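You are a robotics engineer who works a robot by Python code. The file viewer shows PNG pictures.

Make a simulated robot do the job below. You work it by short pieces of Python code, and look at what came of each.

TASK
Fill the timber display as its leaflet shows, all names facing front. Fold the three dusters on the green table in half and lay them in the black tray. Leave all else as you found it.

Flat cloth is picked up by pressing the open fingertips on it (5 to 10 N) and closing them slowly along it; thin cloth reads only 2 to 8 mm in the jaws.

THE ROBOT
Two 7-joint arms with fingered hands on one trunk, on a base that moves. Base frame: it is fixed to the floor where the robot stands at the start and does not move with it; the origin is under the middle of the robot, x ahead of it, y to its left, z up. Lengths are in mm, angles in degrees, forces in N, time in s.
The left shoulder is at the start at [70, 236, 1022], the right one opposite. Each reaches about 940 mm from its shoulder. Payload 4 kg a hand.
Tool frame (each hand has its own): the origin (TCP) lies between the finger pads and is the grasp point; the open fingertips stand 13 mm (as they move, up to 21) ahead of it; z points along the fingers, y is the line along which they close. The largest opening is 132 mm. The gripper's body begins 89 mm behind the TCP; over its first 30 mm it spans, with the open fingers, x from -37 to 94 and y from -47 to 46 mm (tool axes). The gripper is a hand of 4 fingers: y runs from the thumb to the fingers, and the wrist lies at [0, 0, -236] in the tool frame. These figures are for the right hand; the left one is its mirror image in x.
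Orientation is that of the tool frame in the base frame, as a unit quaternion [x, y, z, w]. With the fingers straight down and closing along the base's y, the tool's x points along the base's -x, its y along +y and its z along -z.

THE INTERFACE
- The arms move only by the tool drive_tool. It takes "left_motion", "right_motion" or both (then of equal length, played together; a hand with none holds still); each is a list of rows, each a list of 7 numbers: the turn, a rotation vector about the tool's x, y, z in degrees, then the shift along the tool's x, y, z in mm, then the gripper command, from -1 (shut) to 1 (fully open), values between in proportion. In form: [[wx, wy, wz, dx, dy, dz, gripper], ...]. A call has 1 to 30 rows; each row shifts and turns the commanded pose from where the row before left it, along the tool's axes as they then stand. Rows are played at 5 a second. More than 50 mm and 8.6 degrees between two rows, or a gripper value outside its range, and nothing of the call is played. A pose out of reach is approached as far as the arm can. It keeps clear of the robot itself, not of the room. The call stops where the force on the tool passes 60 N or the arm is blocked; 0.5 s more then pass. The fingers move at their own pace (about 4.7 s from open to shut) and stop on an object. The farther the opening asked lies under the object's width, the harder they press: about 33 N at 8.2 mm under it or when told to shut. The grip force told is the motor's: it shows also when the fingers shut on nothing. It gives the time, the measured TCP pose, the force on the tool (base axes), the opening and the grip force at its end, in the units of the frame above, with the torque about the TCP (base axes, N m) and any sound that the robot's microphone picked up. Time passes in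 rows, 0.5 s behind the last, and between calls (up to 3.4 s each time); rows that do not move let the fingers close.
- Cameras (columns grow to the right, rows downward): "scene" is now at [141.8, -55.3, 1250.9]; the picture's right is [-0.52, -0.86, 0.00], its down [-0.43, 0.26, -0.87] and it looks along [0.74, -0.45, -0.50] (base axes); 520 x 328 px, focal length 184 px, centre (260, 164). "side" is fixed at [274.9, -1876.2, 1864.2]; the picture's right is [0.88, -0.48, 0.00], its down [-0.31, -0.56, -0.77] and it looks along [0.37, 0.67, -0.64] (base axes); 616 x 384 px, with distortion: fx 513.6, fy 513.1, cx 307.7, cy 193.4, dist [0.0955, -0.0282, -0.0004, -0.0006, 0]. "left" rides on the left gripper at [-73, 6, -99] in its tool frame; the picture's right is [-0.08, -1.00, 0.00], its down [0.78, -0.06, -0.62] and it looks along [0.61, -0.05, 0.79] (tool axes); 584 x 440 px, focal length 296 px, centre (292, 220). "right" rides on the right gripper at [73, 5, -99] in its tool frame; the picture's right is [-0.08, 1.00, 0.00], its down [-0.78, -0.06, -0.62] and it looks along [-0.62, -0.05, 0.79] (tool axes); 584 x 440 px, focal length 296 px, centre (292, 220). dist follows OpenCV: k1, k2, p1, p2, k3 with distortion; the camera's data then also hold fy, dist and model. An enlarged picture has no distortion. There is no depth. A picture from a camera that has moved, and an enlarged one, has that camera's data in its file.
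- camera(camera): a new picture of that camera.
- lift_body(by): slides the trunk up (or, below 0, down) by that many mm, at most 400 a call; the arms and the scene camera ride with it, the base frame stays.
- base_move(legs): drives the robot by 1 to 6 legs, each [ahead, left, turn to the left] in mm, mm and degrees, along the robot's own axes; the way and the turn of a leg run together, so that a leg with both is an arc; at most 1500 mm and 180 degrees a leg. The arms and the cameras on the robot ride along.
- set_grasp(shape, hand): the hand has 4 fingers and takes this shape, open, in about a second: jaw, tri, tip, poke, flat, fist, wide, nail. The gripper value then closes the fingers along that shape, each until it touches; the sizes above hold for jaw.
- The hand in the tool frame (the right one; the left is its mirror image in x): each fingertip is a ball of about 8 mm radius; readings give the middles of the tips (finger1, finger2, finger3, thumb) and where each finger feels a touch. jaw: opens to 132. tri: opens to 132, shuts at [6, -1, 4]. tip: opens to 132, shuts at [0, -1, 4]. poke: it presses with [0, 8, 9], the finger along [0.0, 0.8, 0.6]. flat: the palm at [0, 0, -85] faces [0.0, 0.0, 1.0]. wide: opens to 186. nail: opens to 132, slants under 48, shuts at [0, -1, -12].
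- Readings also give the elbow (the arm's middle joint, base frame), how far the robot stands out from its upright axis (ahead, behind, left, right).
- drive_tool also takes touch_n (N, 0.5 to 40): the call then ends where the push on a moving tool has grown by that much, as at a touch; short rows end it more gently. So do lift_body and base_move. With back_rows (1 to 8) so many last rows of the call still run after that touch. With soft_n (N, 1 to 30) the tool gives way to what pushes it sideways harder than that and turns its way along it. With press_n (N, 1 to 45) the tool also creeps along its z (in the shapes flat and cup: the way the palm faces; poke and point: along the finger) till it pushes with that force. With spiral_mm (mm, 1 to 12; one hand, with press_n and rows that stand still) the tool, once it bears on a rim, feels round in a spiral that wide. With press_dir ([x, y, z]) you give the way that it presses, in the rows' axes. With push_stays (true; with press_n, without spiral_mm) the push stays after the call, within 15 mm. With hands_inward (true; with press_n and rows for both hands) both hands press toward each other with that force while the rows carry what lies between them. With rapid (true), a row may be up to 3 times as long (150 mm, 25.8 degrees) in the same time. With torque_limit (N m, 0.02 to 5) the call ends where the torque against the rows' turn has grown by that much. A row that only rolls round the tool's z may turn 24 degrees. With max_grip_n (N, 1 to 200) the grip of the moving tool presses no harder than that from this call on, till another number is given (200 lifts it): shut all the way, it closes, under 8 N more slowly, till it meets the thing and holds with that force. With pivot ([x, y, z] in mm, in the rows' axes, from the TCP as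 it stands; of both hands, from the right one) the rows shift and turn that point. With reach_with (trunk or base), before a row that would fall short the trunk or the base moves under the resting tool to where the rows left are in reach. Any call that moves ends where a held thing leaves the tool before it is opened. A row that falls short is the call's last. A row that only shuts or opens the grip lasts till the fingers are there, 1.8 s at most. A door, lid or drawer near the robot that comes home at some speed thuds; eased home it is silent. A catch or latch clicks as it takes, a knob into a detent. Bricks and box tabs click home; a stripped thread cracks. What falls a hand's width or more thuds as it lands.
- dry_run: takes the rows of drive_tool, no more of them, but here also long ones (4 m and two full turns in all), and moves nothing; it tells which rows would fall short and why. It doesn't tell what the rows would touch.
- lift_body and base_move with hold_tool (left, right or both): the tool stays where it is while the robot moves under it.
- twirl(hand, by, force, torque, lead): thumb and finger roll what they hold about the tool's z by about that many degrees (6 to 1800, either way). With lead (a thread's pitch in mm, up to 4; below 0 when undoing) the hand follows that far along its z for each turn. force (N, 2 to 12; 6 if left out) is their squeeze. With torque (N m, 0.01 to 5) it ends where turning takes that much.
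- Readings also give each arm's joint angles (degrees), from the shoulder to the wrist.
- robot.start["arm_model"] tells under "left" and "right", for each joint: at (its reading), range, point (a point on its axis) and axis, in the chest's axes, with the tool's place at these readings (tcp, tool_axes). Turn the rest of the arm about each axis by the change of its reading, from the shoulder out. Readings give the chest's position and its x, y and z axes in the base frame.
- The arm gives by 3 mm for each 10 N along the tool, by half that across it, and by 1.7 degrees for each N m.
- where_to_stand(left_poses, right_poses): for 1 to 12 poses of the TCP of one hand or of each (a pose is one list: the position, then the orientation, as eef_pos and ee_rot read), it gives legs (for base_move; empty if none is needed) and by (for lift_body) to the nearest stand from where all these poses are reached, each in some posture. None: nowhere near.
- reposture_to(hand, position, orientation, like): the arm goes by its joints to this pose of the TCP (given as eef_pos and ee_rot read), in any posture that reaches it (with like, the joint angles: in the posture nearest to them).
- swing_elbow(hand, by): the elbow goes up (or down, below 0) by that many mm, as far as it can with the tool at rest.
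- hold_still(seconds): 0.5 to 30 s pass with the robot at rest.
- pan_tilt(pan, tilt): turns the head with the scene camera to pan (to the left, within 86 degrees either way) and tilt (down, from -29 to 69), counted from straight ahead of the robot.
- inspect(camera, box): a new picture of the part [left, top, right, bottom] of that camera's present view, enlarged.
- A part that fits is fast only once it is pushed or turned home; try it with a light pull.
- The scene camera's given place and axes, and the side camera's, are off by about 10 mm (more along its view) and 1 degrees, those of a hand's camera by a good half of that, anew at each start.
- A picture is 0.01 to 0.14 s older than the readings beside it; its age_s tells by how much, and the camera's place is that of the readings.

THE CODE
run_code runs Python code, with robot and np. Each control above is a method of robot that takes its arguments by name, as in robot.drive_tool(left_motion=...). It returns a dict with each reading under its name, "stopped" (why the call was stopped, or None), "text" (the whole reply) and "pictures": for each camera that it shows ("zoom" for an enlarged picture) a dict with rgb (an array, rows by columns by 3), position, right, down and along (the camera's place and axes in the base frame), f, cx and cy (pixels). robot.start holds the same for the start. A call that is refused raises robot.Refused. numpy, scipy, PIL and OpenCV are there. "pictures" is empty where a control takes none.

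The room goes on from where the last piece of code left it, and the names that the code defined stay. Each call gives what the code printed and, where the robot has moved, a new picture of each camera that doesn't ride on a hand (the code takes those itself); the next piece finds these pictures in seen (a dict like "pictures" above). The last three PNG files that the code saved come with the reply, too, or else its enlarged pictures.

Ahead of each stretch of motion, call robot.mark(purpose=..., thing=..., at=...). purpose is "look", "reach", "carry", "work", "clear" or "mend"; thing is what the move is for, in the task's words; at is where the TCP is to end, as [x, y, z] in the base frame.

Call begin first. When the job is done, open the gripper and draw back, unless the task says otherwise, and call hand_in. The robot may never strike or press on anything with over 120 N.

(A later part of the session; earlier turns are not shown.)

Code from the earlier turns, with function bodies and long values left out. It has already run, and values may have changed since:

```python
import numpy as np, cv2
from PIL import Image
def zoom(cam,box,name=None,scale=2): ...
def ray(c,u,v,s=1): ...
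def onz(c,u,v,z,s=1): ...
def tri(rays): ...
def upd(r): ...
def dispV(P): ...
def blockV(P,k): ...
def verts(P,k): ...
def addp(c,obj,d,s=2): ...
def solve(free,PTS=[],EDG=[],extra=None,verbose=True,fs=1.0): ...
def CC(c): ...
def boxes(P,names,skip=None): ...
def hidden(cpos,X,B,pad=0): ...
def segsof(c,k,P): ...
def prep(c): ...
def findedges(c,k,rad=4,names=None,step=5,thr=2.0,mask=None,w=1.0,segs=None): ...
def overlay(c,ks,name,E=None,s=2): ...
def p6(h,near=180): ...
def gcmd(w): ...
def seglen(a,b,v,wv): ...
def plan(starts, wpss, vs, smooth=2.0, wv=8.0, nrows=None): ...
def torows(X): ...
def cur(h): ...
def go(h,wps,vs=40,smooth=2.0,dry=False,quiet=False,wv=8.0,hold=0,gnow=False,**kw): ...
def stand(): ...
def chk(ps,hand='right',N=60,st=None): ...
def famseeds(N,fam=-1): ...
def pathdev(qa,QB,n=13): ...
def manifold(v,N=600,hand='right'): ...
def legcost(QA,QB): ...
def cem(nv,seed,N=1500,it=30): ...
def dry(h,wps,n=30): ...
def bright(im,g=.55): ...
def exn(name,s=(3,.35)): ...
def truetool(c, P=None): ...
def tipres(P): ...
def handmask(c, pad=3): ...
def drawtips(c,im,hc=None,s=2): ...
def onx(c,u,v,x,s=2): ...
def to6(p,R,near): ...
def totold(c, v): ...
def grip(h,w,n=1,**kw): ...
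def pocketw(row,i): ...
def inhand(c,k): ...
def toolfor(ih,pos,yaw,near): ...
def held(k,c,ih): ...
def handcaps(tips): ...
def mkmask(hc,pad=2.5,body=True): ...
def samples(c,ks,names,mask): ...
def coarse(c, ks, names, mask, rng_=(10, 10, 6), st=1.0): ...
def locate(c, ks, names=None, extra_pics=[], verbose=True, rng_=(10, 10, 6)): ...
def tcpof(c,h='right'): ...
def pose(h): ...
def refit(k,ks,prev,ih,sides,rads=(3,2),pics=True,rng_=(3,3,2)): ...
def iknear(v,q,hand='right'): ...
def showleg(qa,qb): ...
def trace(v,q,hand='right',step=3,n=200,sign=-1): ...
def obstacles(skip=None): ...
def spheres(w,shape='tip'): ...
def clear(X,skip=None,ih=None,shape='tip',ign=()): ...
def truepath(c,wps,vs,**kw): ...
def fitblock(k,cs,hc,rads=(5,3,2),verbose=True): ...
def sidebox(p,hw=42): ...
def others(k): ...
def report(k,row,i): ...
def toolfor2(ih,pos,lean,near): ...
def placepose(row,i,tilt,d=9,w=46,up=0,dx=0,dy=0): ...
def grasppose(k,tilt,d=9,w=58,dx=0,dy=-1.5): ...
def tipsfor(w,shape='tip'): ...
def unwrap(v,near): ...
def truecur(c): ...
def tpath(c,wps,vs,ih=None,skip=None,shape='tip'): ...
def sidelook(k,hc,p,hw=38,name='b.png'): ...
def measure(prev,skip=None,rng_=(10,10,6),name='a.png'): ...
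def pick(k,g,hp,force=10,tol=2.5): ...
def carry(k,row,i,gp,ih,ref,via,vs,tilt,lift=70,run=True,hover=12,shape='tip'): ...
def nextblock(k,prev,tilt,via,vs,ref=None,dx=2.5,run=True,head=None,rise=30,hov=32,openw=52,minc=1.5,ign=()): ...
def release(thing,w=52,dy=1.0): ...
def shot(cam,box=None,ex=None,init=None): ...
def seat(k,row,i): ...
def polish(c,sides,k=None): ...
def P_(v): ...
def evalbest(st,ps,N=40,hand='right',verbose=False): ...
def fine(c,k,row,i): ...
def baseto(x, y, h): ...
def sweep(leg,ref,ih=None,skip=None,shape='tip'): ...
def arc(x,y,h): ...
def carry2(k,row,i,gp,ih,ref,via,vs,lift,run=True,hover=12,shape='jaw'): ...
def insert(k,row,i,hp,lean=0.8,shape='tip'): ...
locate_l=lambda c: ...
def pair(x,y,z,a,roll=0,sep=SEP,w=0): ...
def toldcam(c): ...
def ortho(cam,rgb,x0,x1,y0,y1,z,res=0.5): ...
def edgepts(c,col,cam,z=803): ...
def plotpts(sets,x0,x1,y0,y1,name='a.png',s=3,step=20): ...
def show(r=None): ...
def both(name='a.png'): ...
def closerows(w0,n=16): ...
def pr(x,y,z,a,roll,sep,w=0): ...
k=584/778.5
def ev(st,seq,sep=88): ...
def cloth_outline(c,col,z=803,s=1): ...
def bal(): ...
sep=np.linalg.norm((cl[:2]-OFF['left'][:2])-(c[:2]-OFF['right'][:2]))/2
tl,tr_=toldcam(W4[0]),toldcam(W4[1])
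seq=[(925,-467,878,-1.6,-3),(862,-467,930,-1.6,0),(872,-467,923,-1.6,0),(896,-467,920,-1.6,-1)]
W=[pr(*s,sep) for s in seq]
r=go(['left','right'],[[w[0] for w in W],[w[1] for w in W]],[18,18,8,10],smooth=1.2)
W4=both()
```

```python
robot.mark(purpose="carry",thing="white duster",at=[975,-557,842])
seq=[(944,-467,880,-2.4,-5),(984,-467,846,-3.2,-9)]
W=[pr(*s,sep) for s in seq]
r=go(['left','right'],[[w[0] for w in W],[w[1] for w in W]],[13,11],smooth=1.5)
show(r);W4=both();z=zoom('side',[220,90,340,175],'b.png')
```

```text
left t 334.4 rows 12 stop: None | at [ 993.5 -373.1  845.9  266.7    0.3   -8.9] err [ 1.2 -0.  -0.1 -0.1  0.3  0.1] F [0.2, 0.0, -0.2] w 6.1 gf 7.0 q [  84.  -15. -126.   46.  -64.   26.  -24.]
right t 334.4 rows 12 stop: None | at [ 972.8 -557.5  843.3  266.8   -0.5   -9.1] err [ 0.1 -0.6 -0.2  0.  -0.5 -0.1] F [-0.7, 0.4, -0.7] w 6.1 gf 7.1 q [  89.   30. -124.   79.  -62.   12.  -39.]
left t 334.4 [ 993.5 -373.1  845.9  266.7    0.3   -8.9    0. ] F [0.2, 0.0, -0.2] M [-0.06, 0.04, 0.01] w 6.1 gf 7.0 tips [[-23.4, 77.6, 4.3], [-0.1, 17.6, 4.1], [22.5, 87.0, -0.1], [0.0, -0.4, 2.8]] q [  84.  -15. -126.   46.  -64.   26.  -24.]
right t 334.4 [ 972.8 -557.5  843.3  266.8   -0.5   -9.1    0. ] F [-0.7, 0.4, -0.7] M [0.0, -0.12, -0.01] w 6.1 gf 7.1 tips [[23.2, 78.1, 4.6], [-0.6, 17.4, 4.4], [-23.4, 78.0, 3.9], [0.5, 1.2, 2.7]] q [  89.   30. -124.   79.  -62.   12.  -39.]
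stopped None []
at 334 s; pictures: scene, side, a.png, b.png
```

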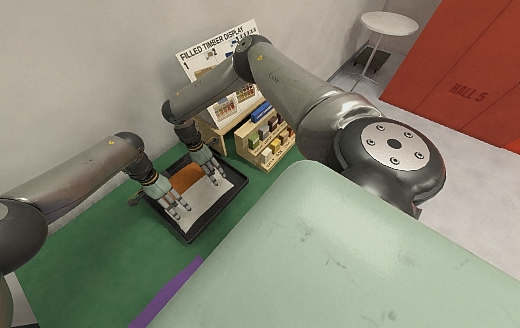

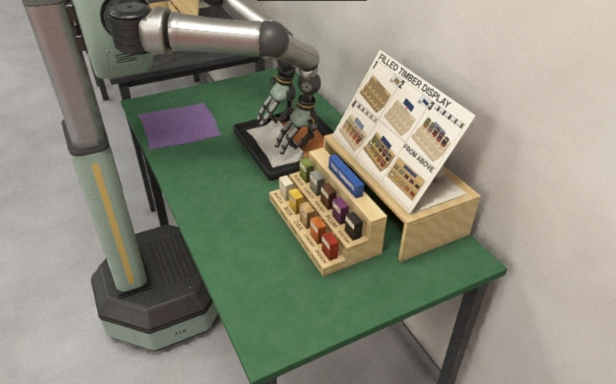

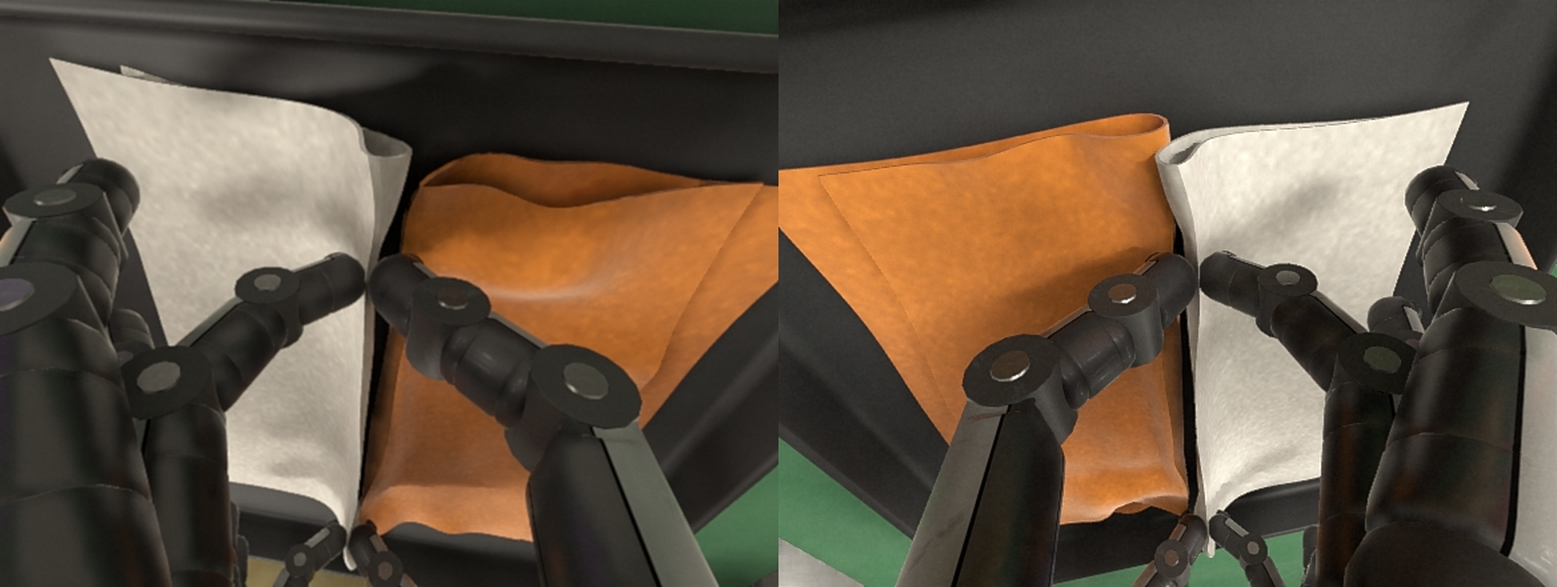

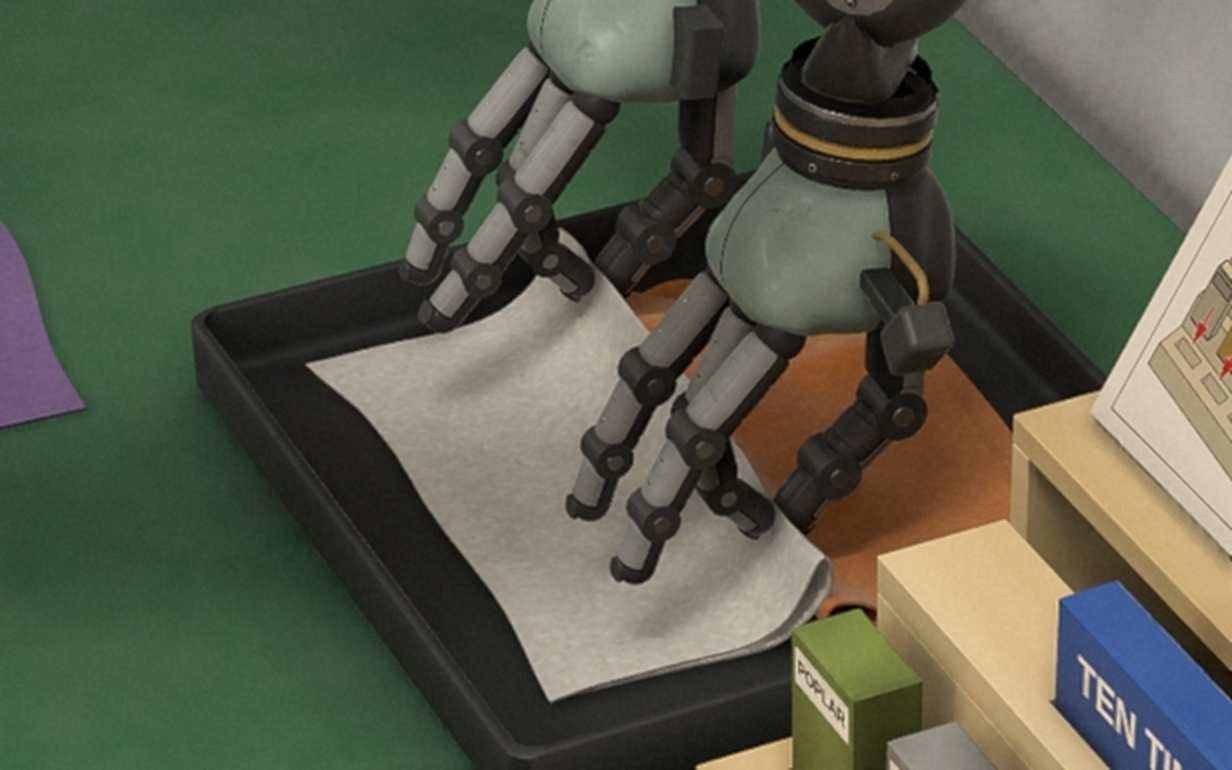

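```python
robot.mark(purpose="clear",thing="white duster",at=[975,-557,900])
W=[pr(987,-467,841,-3.2,-7,sep,0),pr(996,-467,841,-3.2,-4,sep,26),pr(1002,-467,846,-3.2,-2,sep,30),pr(985,-462,900,-3,0,sep,40)]
r=go(['left','right'],[[w[0] for w in W],[w[1] for w in W]],[6,2.5,5,18],smooth=1)
show(r);W5=both();z=zoom('side',[220,90,340,175],'b.png')
```

```text
left t 337.5 rows 11 stop: None | at [ 991.8 -367.4  899.6  267.    -0.1   -0.4] err [-1.1  0.7 -0.4 -0.  -0.1 -0.4] F [0.3, 0.1, 0.1] w 38.3 gf 0.1 q [  92.   -5. -117.   69.  -64.   11.  -14.]
right t 337.5 rows 11 stop: None | at [ 973.5 -552.3  897.6  266.9    0.2   -0.3] err [-0.6 -0.4  0.1 -0.1  0.2 -0.3] F [-0.4, 0.2, -0.1] w 39.4 gf 0.1 q [  95.   38. -120.   95.  -62.    2.  -34.]
left t 337.5 [ 991.8 -367.4  899.6  267.    -0.1   -0.4   40. ] F [0.3, 0.1, 0.1] M [-0.01, 0.05, 0.0] w 38.3 gf 0.1 tips [[-22.6, 102.9, -11.5], [0.6, 27.7, 5.5], [23.1, 103.4, -12.0], [-0.7, -29.1, 4.2]] q [  92.   -5. -117.   69.  -64.   11.  -14.]
right t 337.5 [ 973.5 -552.3  897.6  266.9    0.2   -0.3   40. ] F [-0.4, 0.2, -0.1] M [-0.02, -0.08, 0.0] w 39.4 gf 0.1 tips [[24.0, 102.9, -11.9], [0.0, 28.3, 5.4], [-22.3, 103.0, -11.9], [0.0, -30.7, 3.5]] q [  95.   38. -120.   95.  -62.    2.  -34.]
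stopped None []
at 338 s; pictures: scene, side, a.png, b.png
```

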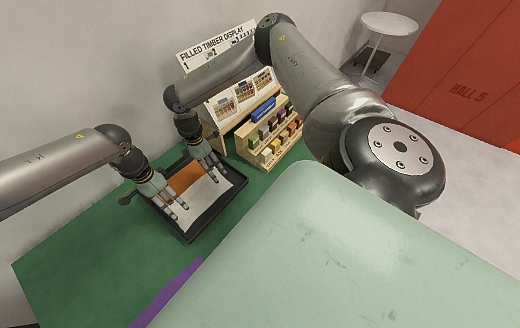

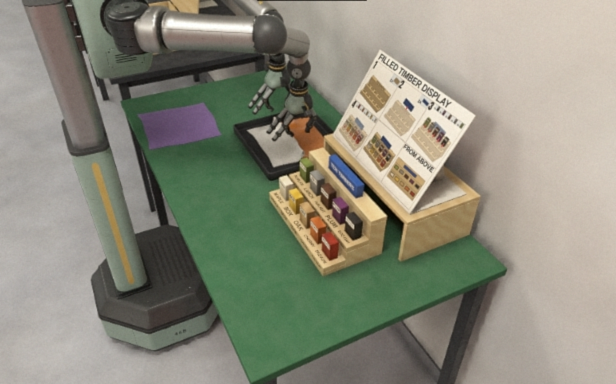

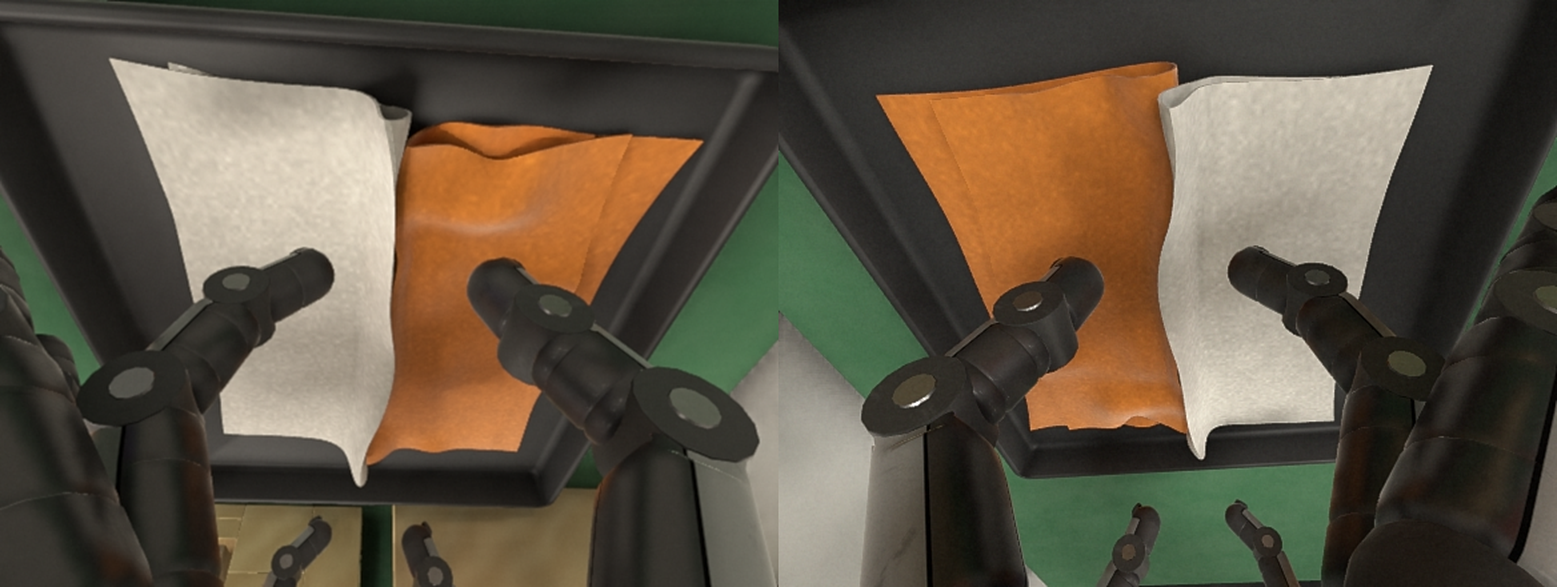

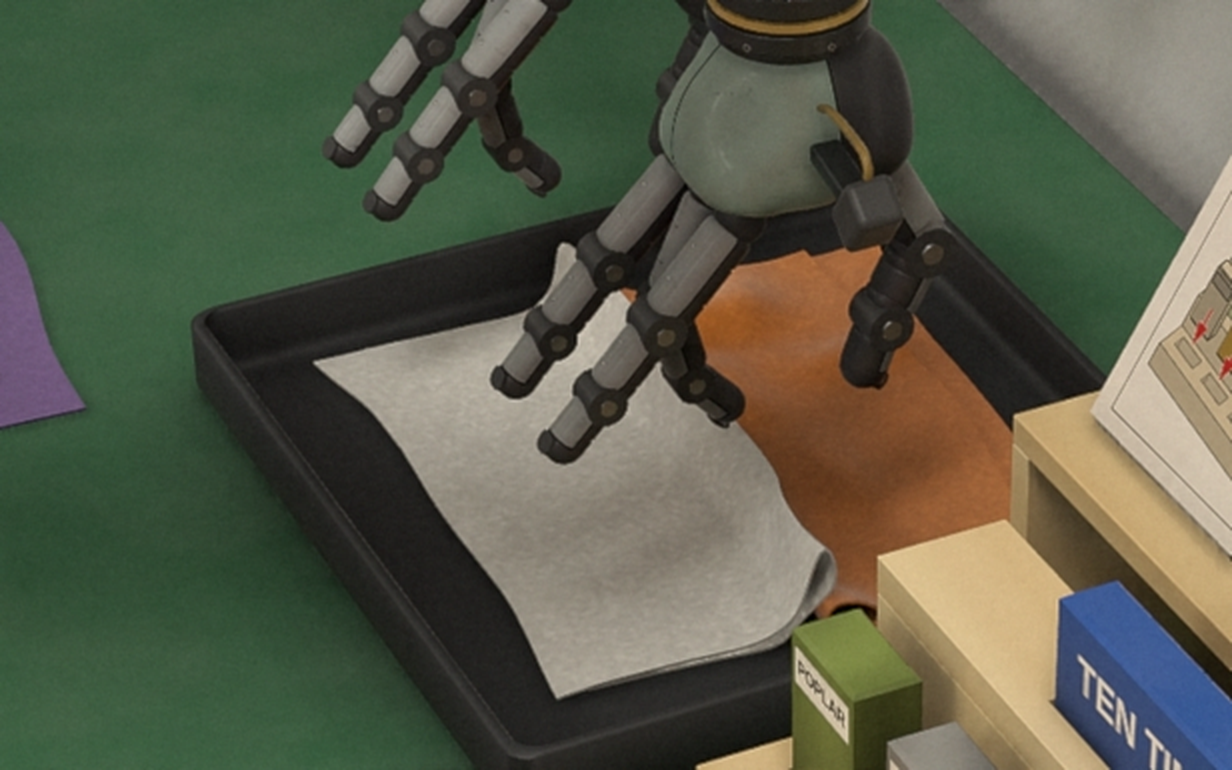

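```python
tl,tr_=toldcam(W5[0]),toldcam(W5[1])
print('L top',onz(tl,110*k,59*k,807).round(),'L bot',onz(tl,168*k,63*k,806).round())
print('R top',onz(tr_,(1432-778.5)*k,66*k,804).round())
print('orange L corners',onz(tl,702*k,141*k,806).round(),onz(tl,632*k,134*k,808).round(),'fold',onz(tl,410*k,146*k,818).round())
print('orange R corners',onz(tr_,(876-778.5)*k,95*k,803).round(),onz(tr_,(932-778.5)*k,100*k,805).round(),'fold',onz(tr_,(1176-778.5)*k,66*k,812).round())
print('crest R',tri([ray(tr_,(1163-778.5)*k,97*k),ray(tl,361*k,487*k)]),'crest L',tri([ray(tl,395*k,118*k),ray(tr_,(1200-778.5)*k,459*k)]))
PL2=edgepts(W5[0],'white',tl,807)
for h,c_,cam_,z_ in(('left',W5[0],tl,806),('right',W5[1],tr_,803)):
    im=ortho(cam_,np.clip(c_['rgb'].astype(float)*1.8,0,255).astype(np.uint8),800,1160,-660,-290,z_,0.5)
    for x in range(800,1160,20):cv2.line(im,(0,int((1160-x)*2)),(14,int((1160-x)*2)),(255,255,0),1);cv2.putText(im,str(x),(16,int((1160-x)*2)+4),0,.4,(255,255,0),1)
    Image.fromarray(im).save('a.png' if h=='left' else 'b.png')
```

```text
L top [ 875. -324.  807.] L bot [ 898. -325.  806.]
R top [ 854. -584.  804.]
orange L corners [1135. -350.  806.] [1100. -348.  808.] fold [ 999. -352.  818.]
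orange R corners [1098. -604.  803.] [1073. -599.  805.] fold [ 963. -599.  812.]
crest R (array([ 971.9, -595.9,  846.1]), [3.1, 3.1]) crest L (array([ 983.9, -336.1,  837.9]), [8.2, 8.2])
at 338 s; pictures: a.png, b.png
```

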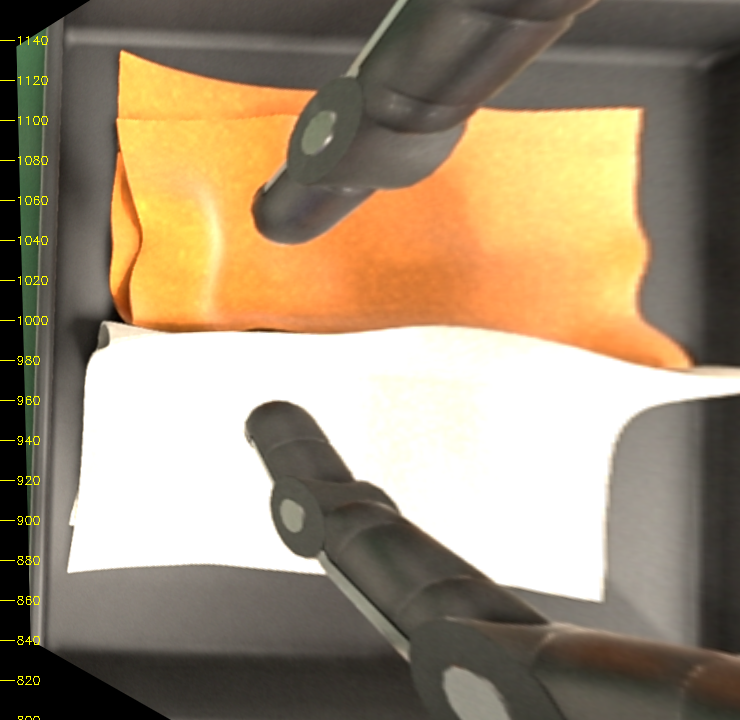

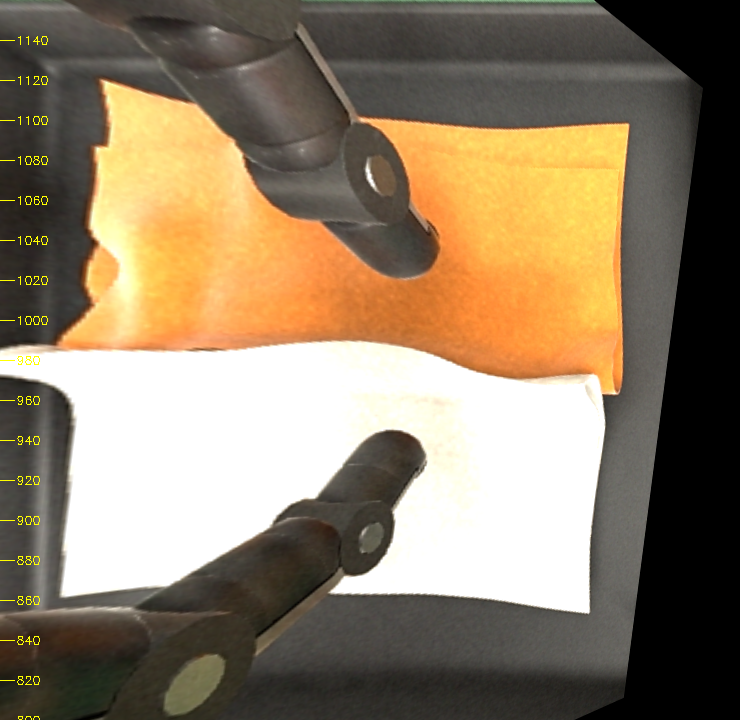

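```python
robot.mark(purpose="mend",thing="white duster",at=[860,-545,821])
Ls=np.array([905,-372,828,268,0,-20,8.]);Rs=np.array([884,-540,825,268,0,-20,8.])
up=np.array([0,0,28,0,0,0,0])
go(['left','right'],[[Ls+up,Ls,Ls+[-28,-6,0,0,0,0,0]],[Rs+up,Rs,Rs+[-25,-6,0,0,0,0,0]]],[16,10,5],dry=True)
r=go(['left','right'],[[Ls+up,Ls],[Rs+up,Rs]],[16,10],smooth=1.5,quiet=True)
g=gcmd(8)
r=upd(robot.drive_tool(left_motion=[[0,0,0,0,0,0,g]]*4,right_motion=[[0,0,0,0,0,0,g]]*4,press_n=3))
show(r);W6=both();z=zoom('side',[220,90,340,175],'b.png')
```

```text
17 rows; every row is in reach
left fingertips at the last pose, as now bent (base frame): [[786.0, -352.0, 874.0], [850.0, -377.0, 832.0], [785.0, -398.0, 874.0], [904.0, -379.0, 814.0]]
right fingertips at the last pose, as now bent (base frame): [[767.0, -566.0, 870.0], [832.0, -545.0, 829.0], [768.0, -520.0, 870.0], [887.0, -547.0, 810.0]]
left t 341.3 [ 904.9 -372.9  825.1  268.3    0.1  -19.7    8. ] F [0.0, 0.1, 1.6] M [-0.07, 0.04, 0.02] w 8.4 gf 0.0 tips [[-23.2, 100.6, -11.8], [0.2, 11.4, 4.9], [23.0, 102.0, -11.4], [0.0, -13.0, 2.8]] q [  80.  -12. -121.   54.  -67.   26.  -20.]
right t 341.3 [ 884.1 -539.9  824.1  268.    -0.   -19.6    8. ] F [0.4, -0.3, 3.7] M [-0.03, -0.12, 0.0] w 8.4 gf 0.1 tips [[22.8, 103.1, -13.5], [0.2, 11.8, 5.6], [-23.6, 103.1, -12.4], [0.3, -12.7, 3.2]] q [  85.   31. -124.   86.  -65.   14.  -37.]
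stopped None []
at 341 s; pictures: scene, side, a.png, b.png
```

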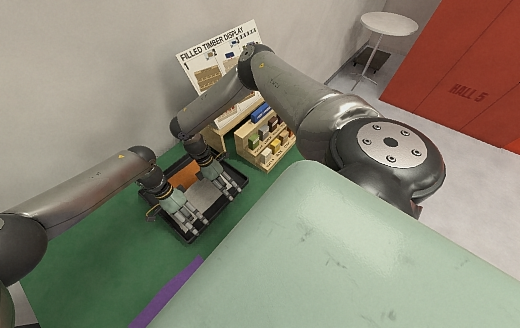

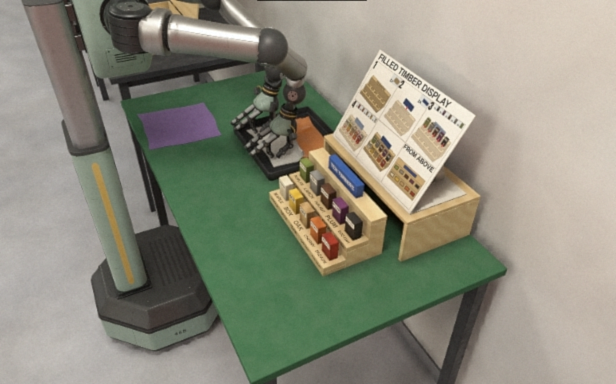

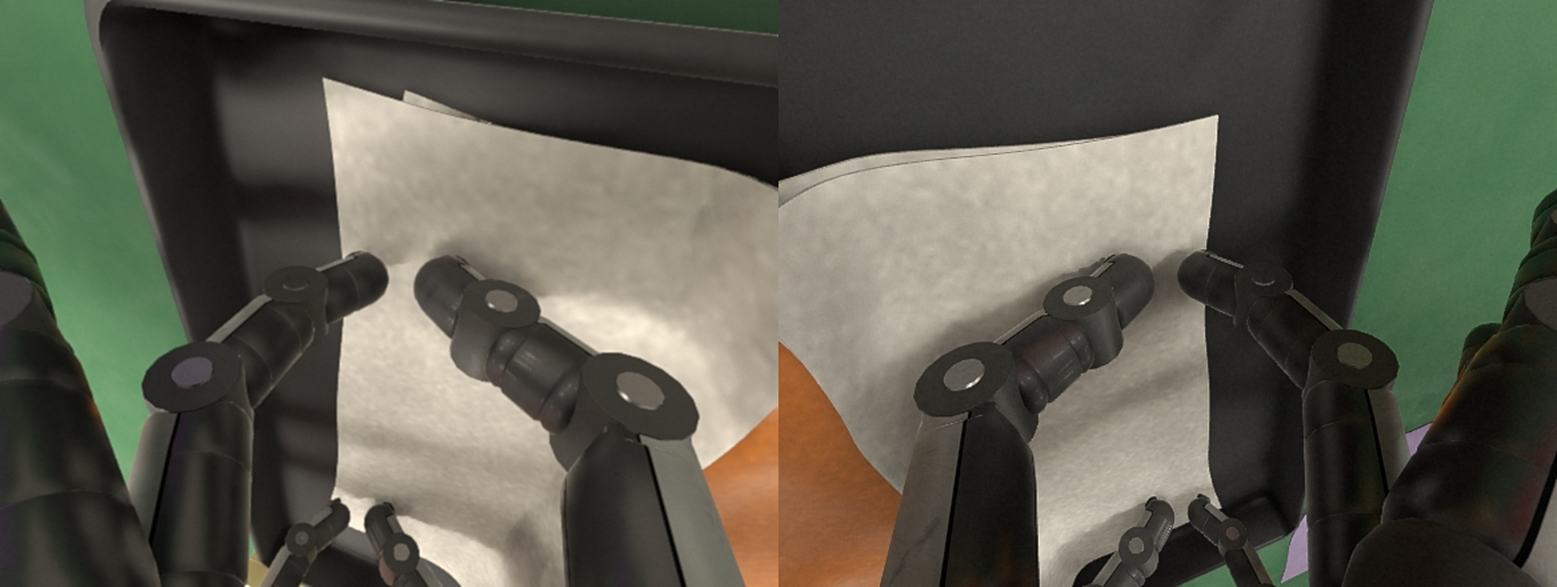

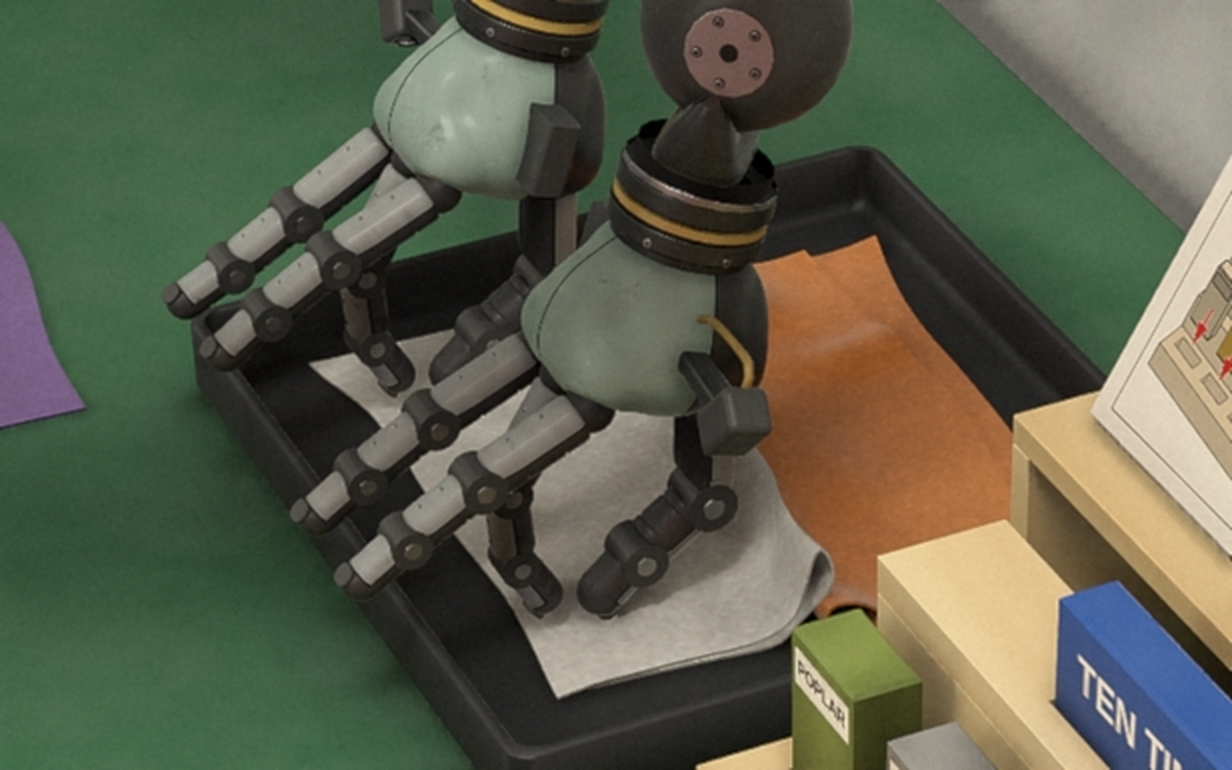

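```python
cl=cur('left');c=cur('right')
r=go(['left','right'],[[cl+[-28,-7,0,0,0,0,0]],[c+[-25,-7,0,0,0,0,0]]],[5],smooth=1,quiet=True,press_n=3)
show(r);W7=both();z=zoom('side',[220,90,340,175],'b.png')
```

```text
left t 343.2 [ 877.4 -379.6  826.9  268.3    0.2  -19.7    8. ] F [0.4, 0.3, 0.3] M [-0.04, 0.06, 0.01] w 7.8 gf 0.0 tips [[-23.2, 100.6, -11.8], [0.2, 11.4, 4.9], [23.0, 102.0, -11.4], [-0.1, -13.7, 4.2]] q [  80.  -10. -118.   62.  -67.   22.  -15.]
right t 343.2 [ 859.7 -546.8  826.   268.1    0.   -19.7    8. ] F [0.0, 0.2, 0.1] M [-0.02, -0.03, 0.0] w 7.5 gf 0.2 tips [[22.8, 103.1, -13.5], [0.2, 11.8, 5.6], [-23.6, 103.1, -12.4], [-0.1, -14.3, 4.2]] q [  86.   34. -124.   92.  -65.   12.  -35.]
stopped None []
at 343 s; pictures: scene, side, a.png, b.png
```

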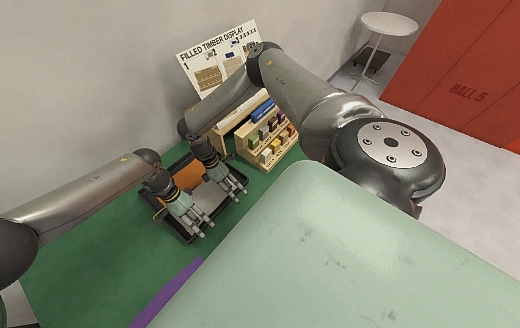

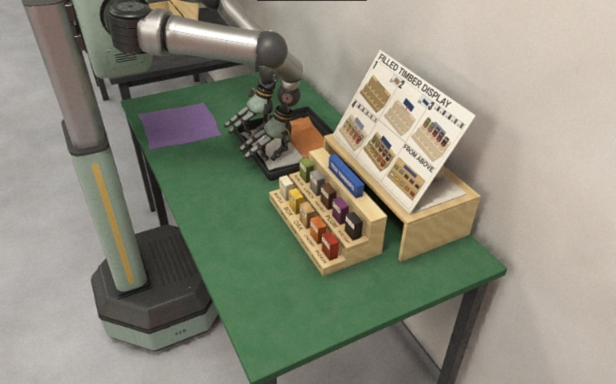

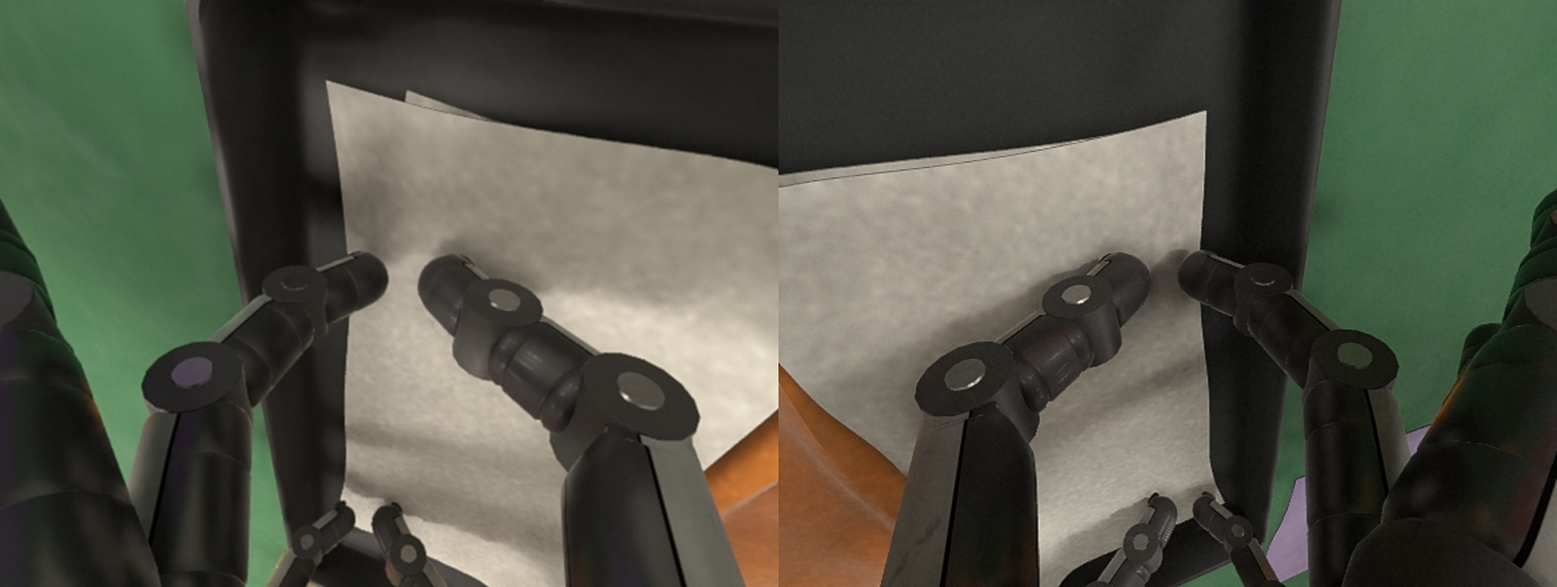

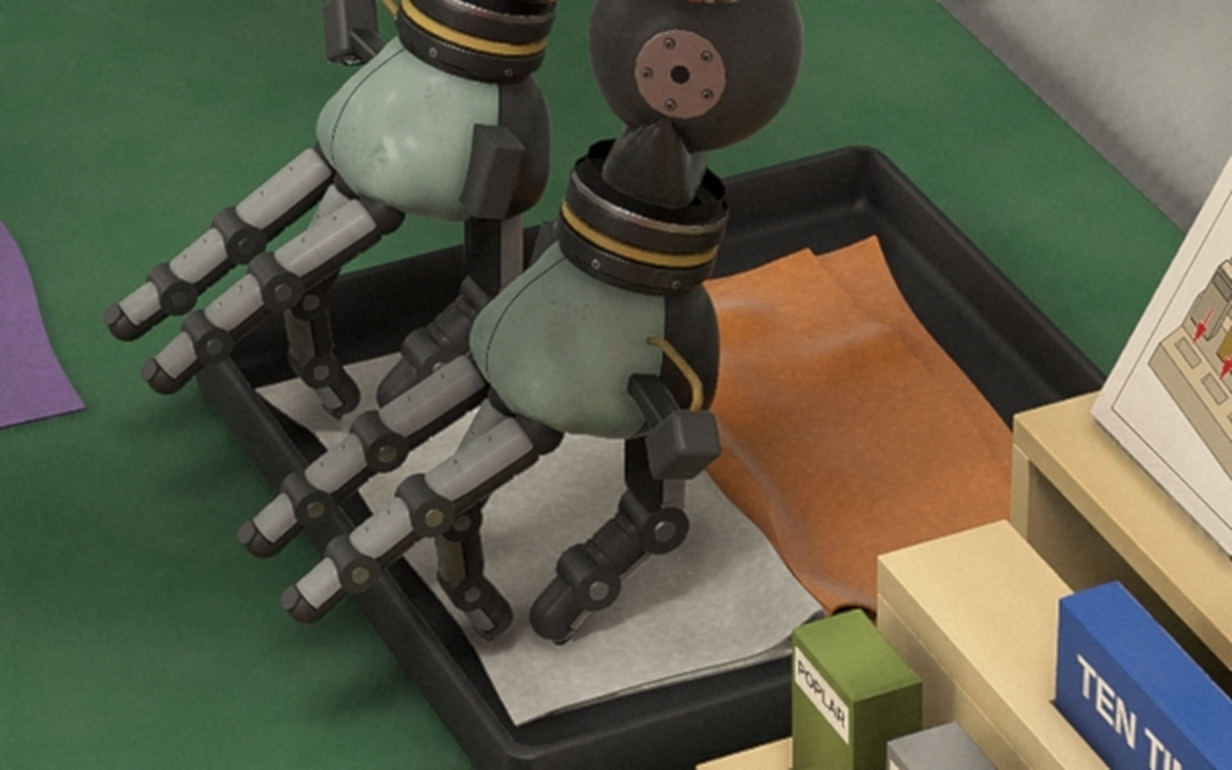

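```python
cl=cur('left');c=cur('right')
robot.mark(purpose="mend",thing="orange duster",at=[1010,-368,860])
wL=[cl+[4,0,35,0,0,0,0],[880,-250,930,267,0,-8,25],[840,-110,945,266,0,0,40]]
wR=[c+[4,0,35,0,0,0,0],[915,-490,895,268,0,-14,8],[1008,-372,868,268,0,-8,8]]
go(['left','right'],[wL,wR],[16,35,30],dry=True)
r=go(['left','right'],[wL,wR],[16,35,30],smooth=2)
show(r);W8=both();z=zoom('side',[250,95,340,160],'b.png')
```

```text
14 rows; every row is in reach
left fingertips at the last pose, as now bent (base frame): [[742.0, -79.0, 955.0], [829.0, -108.0, 939.0], [738.0, -124.0, 956.0], [855.0, -110.0, 940.0]]
right fingertips at the last pose, as now bent (base frame): [[908.0, -392.0, 894.0], [996.0, -372.0, 864.0], [909.0, -346.0, 893.0], [1022.0, -373.0, 861.0]]
left t 347.0 rows 14 stop: None | at [ 840.6 -109.9  943.8  266.1   -0.1   -0.2] err [ 0.6  0.1 -1.2  0.1 -0.1 -0.2] F [0.2, 0.0, -0.1] w 39.4 gf 0.1 q [  98.   44. -116.  130.  -70.   -9.   -7.]
right t 347.0 rows 14 stop: None | at [1009.1 -372.2  867.6  268.1   -0.1   -8.1] err [ 1.1 -0.2 -0.4  0.1 -0.1 -0.1] F [-0.3, 0.2, -0.2] w 9.6 gf 0.1 q [  88.    6. -119.   65.  -66.   16.  -30.]
left t 347.0 [ 840.6 -109.9  943.8  266.1   -0.1   -0.2   40. ] F [0.2, 0.0, -0.1] M [0.0, 0.02, -0.01] w 39.4 gf 0.1 tips [[-23.2, 100.6, -11.8], [-0.6, 27.4, 4.6], [23.0, 102.0, -11.4], [0.2, -29.7, 4.1]] q [  98.   44. -116.  130.  -70.   -9.   -7.]
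right t 347.0 [1009.1 -372.2  867.6  268.1   -0.1   -8.1    8. ] F [-0.3, 0.2, -0.2] M [-0.04, -0.05, 0.0] w 9.6 gf 0.1 tips [[22.8, 103.1, -13.5], [0.2, 11.8, 5.6], [-23.6, 103.1, -12.4], [0.0, -14.5, 3.2]] q [  88.    6. -119.   65.  -66.   16.  -30.]
stopped None []
at 347 s; pictures: scene, side, a.png, b.png
```

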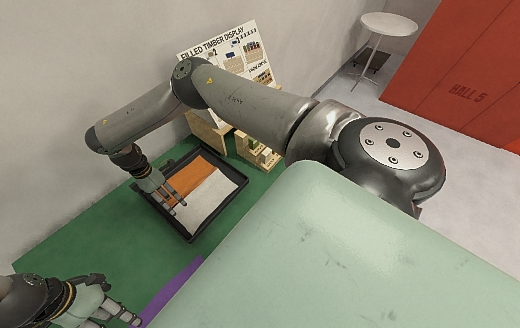

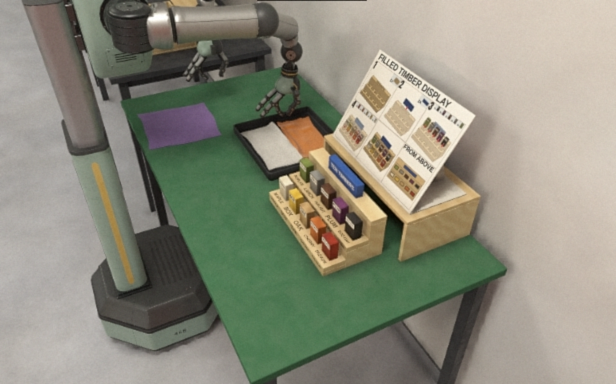

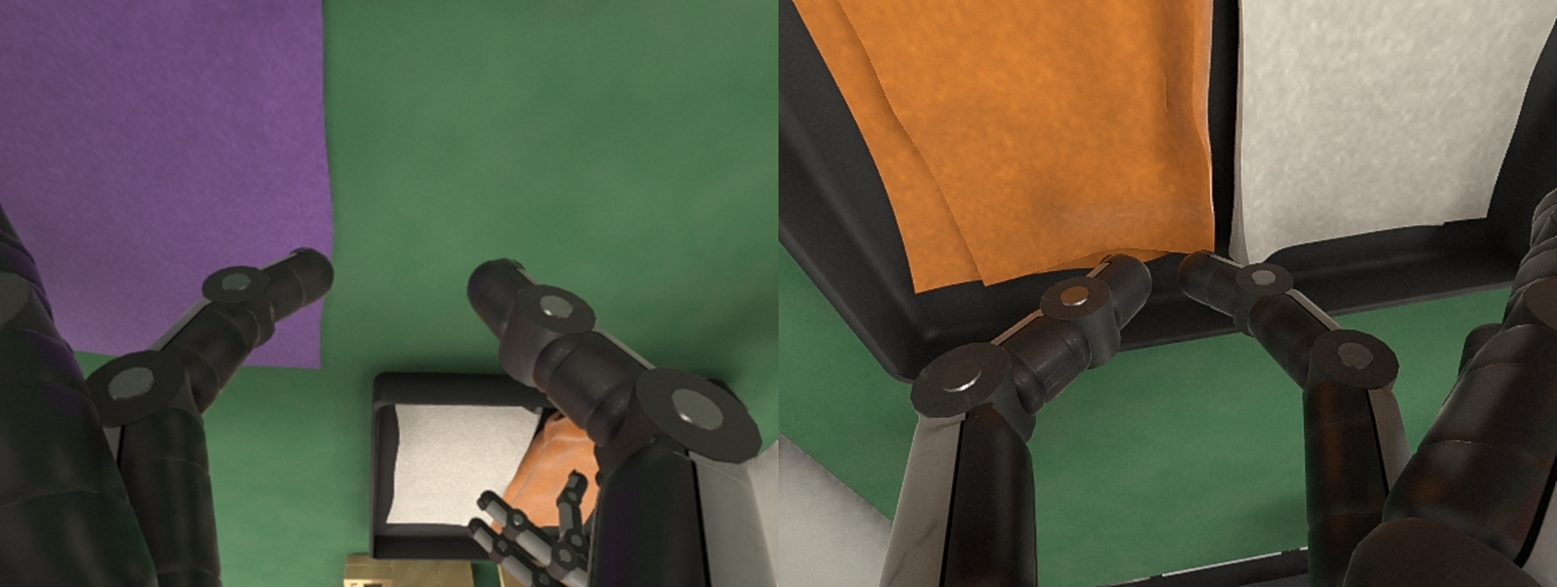

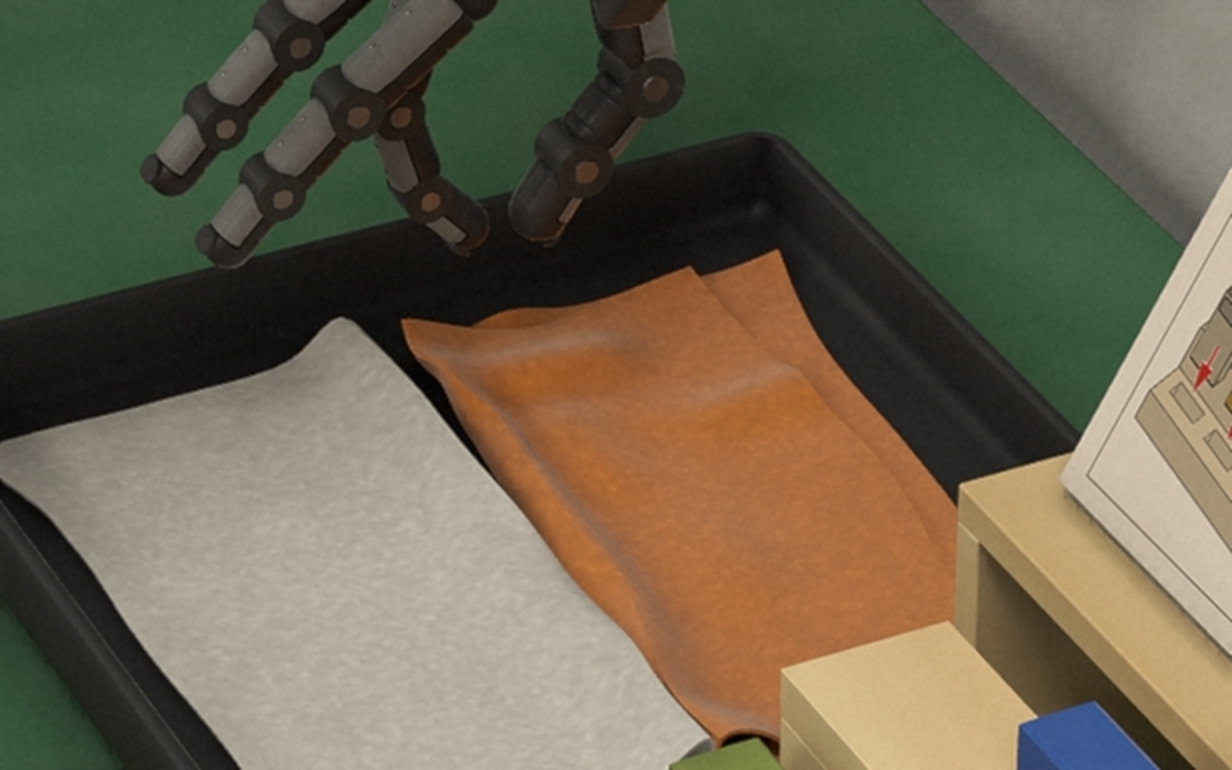

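```python
tr_=toldcam(W8[1])
print('bot',onz(tr_,(915-778.5)*k,293*k,803).round(),'top',onz(tr_,(984-778.5)*k,286*k,805).round(),'fold',onz(tr_,(1214-778.5)*k,250*k,818).round())
S1=shot('side',[270,108,320,140]);Image.fromarray(bright(S1['rgb'],.8)).resize((1232,770),Image.LANCZOS).save('a.png')
a=zoom('right',[80,110,380,260],'b.png');b=zoom('left',[370,280,480,380],'c.png')
```

```text
bot [1125. -344.  803.] top [1092. -343.  805.] fold [ 983. -350.  818.]
at 347 s; pictures: a.png, b.png, c.png
```

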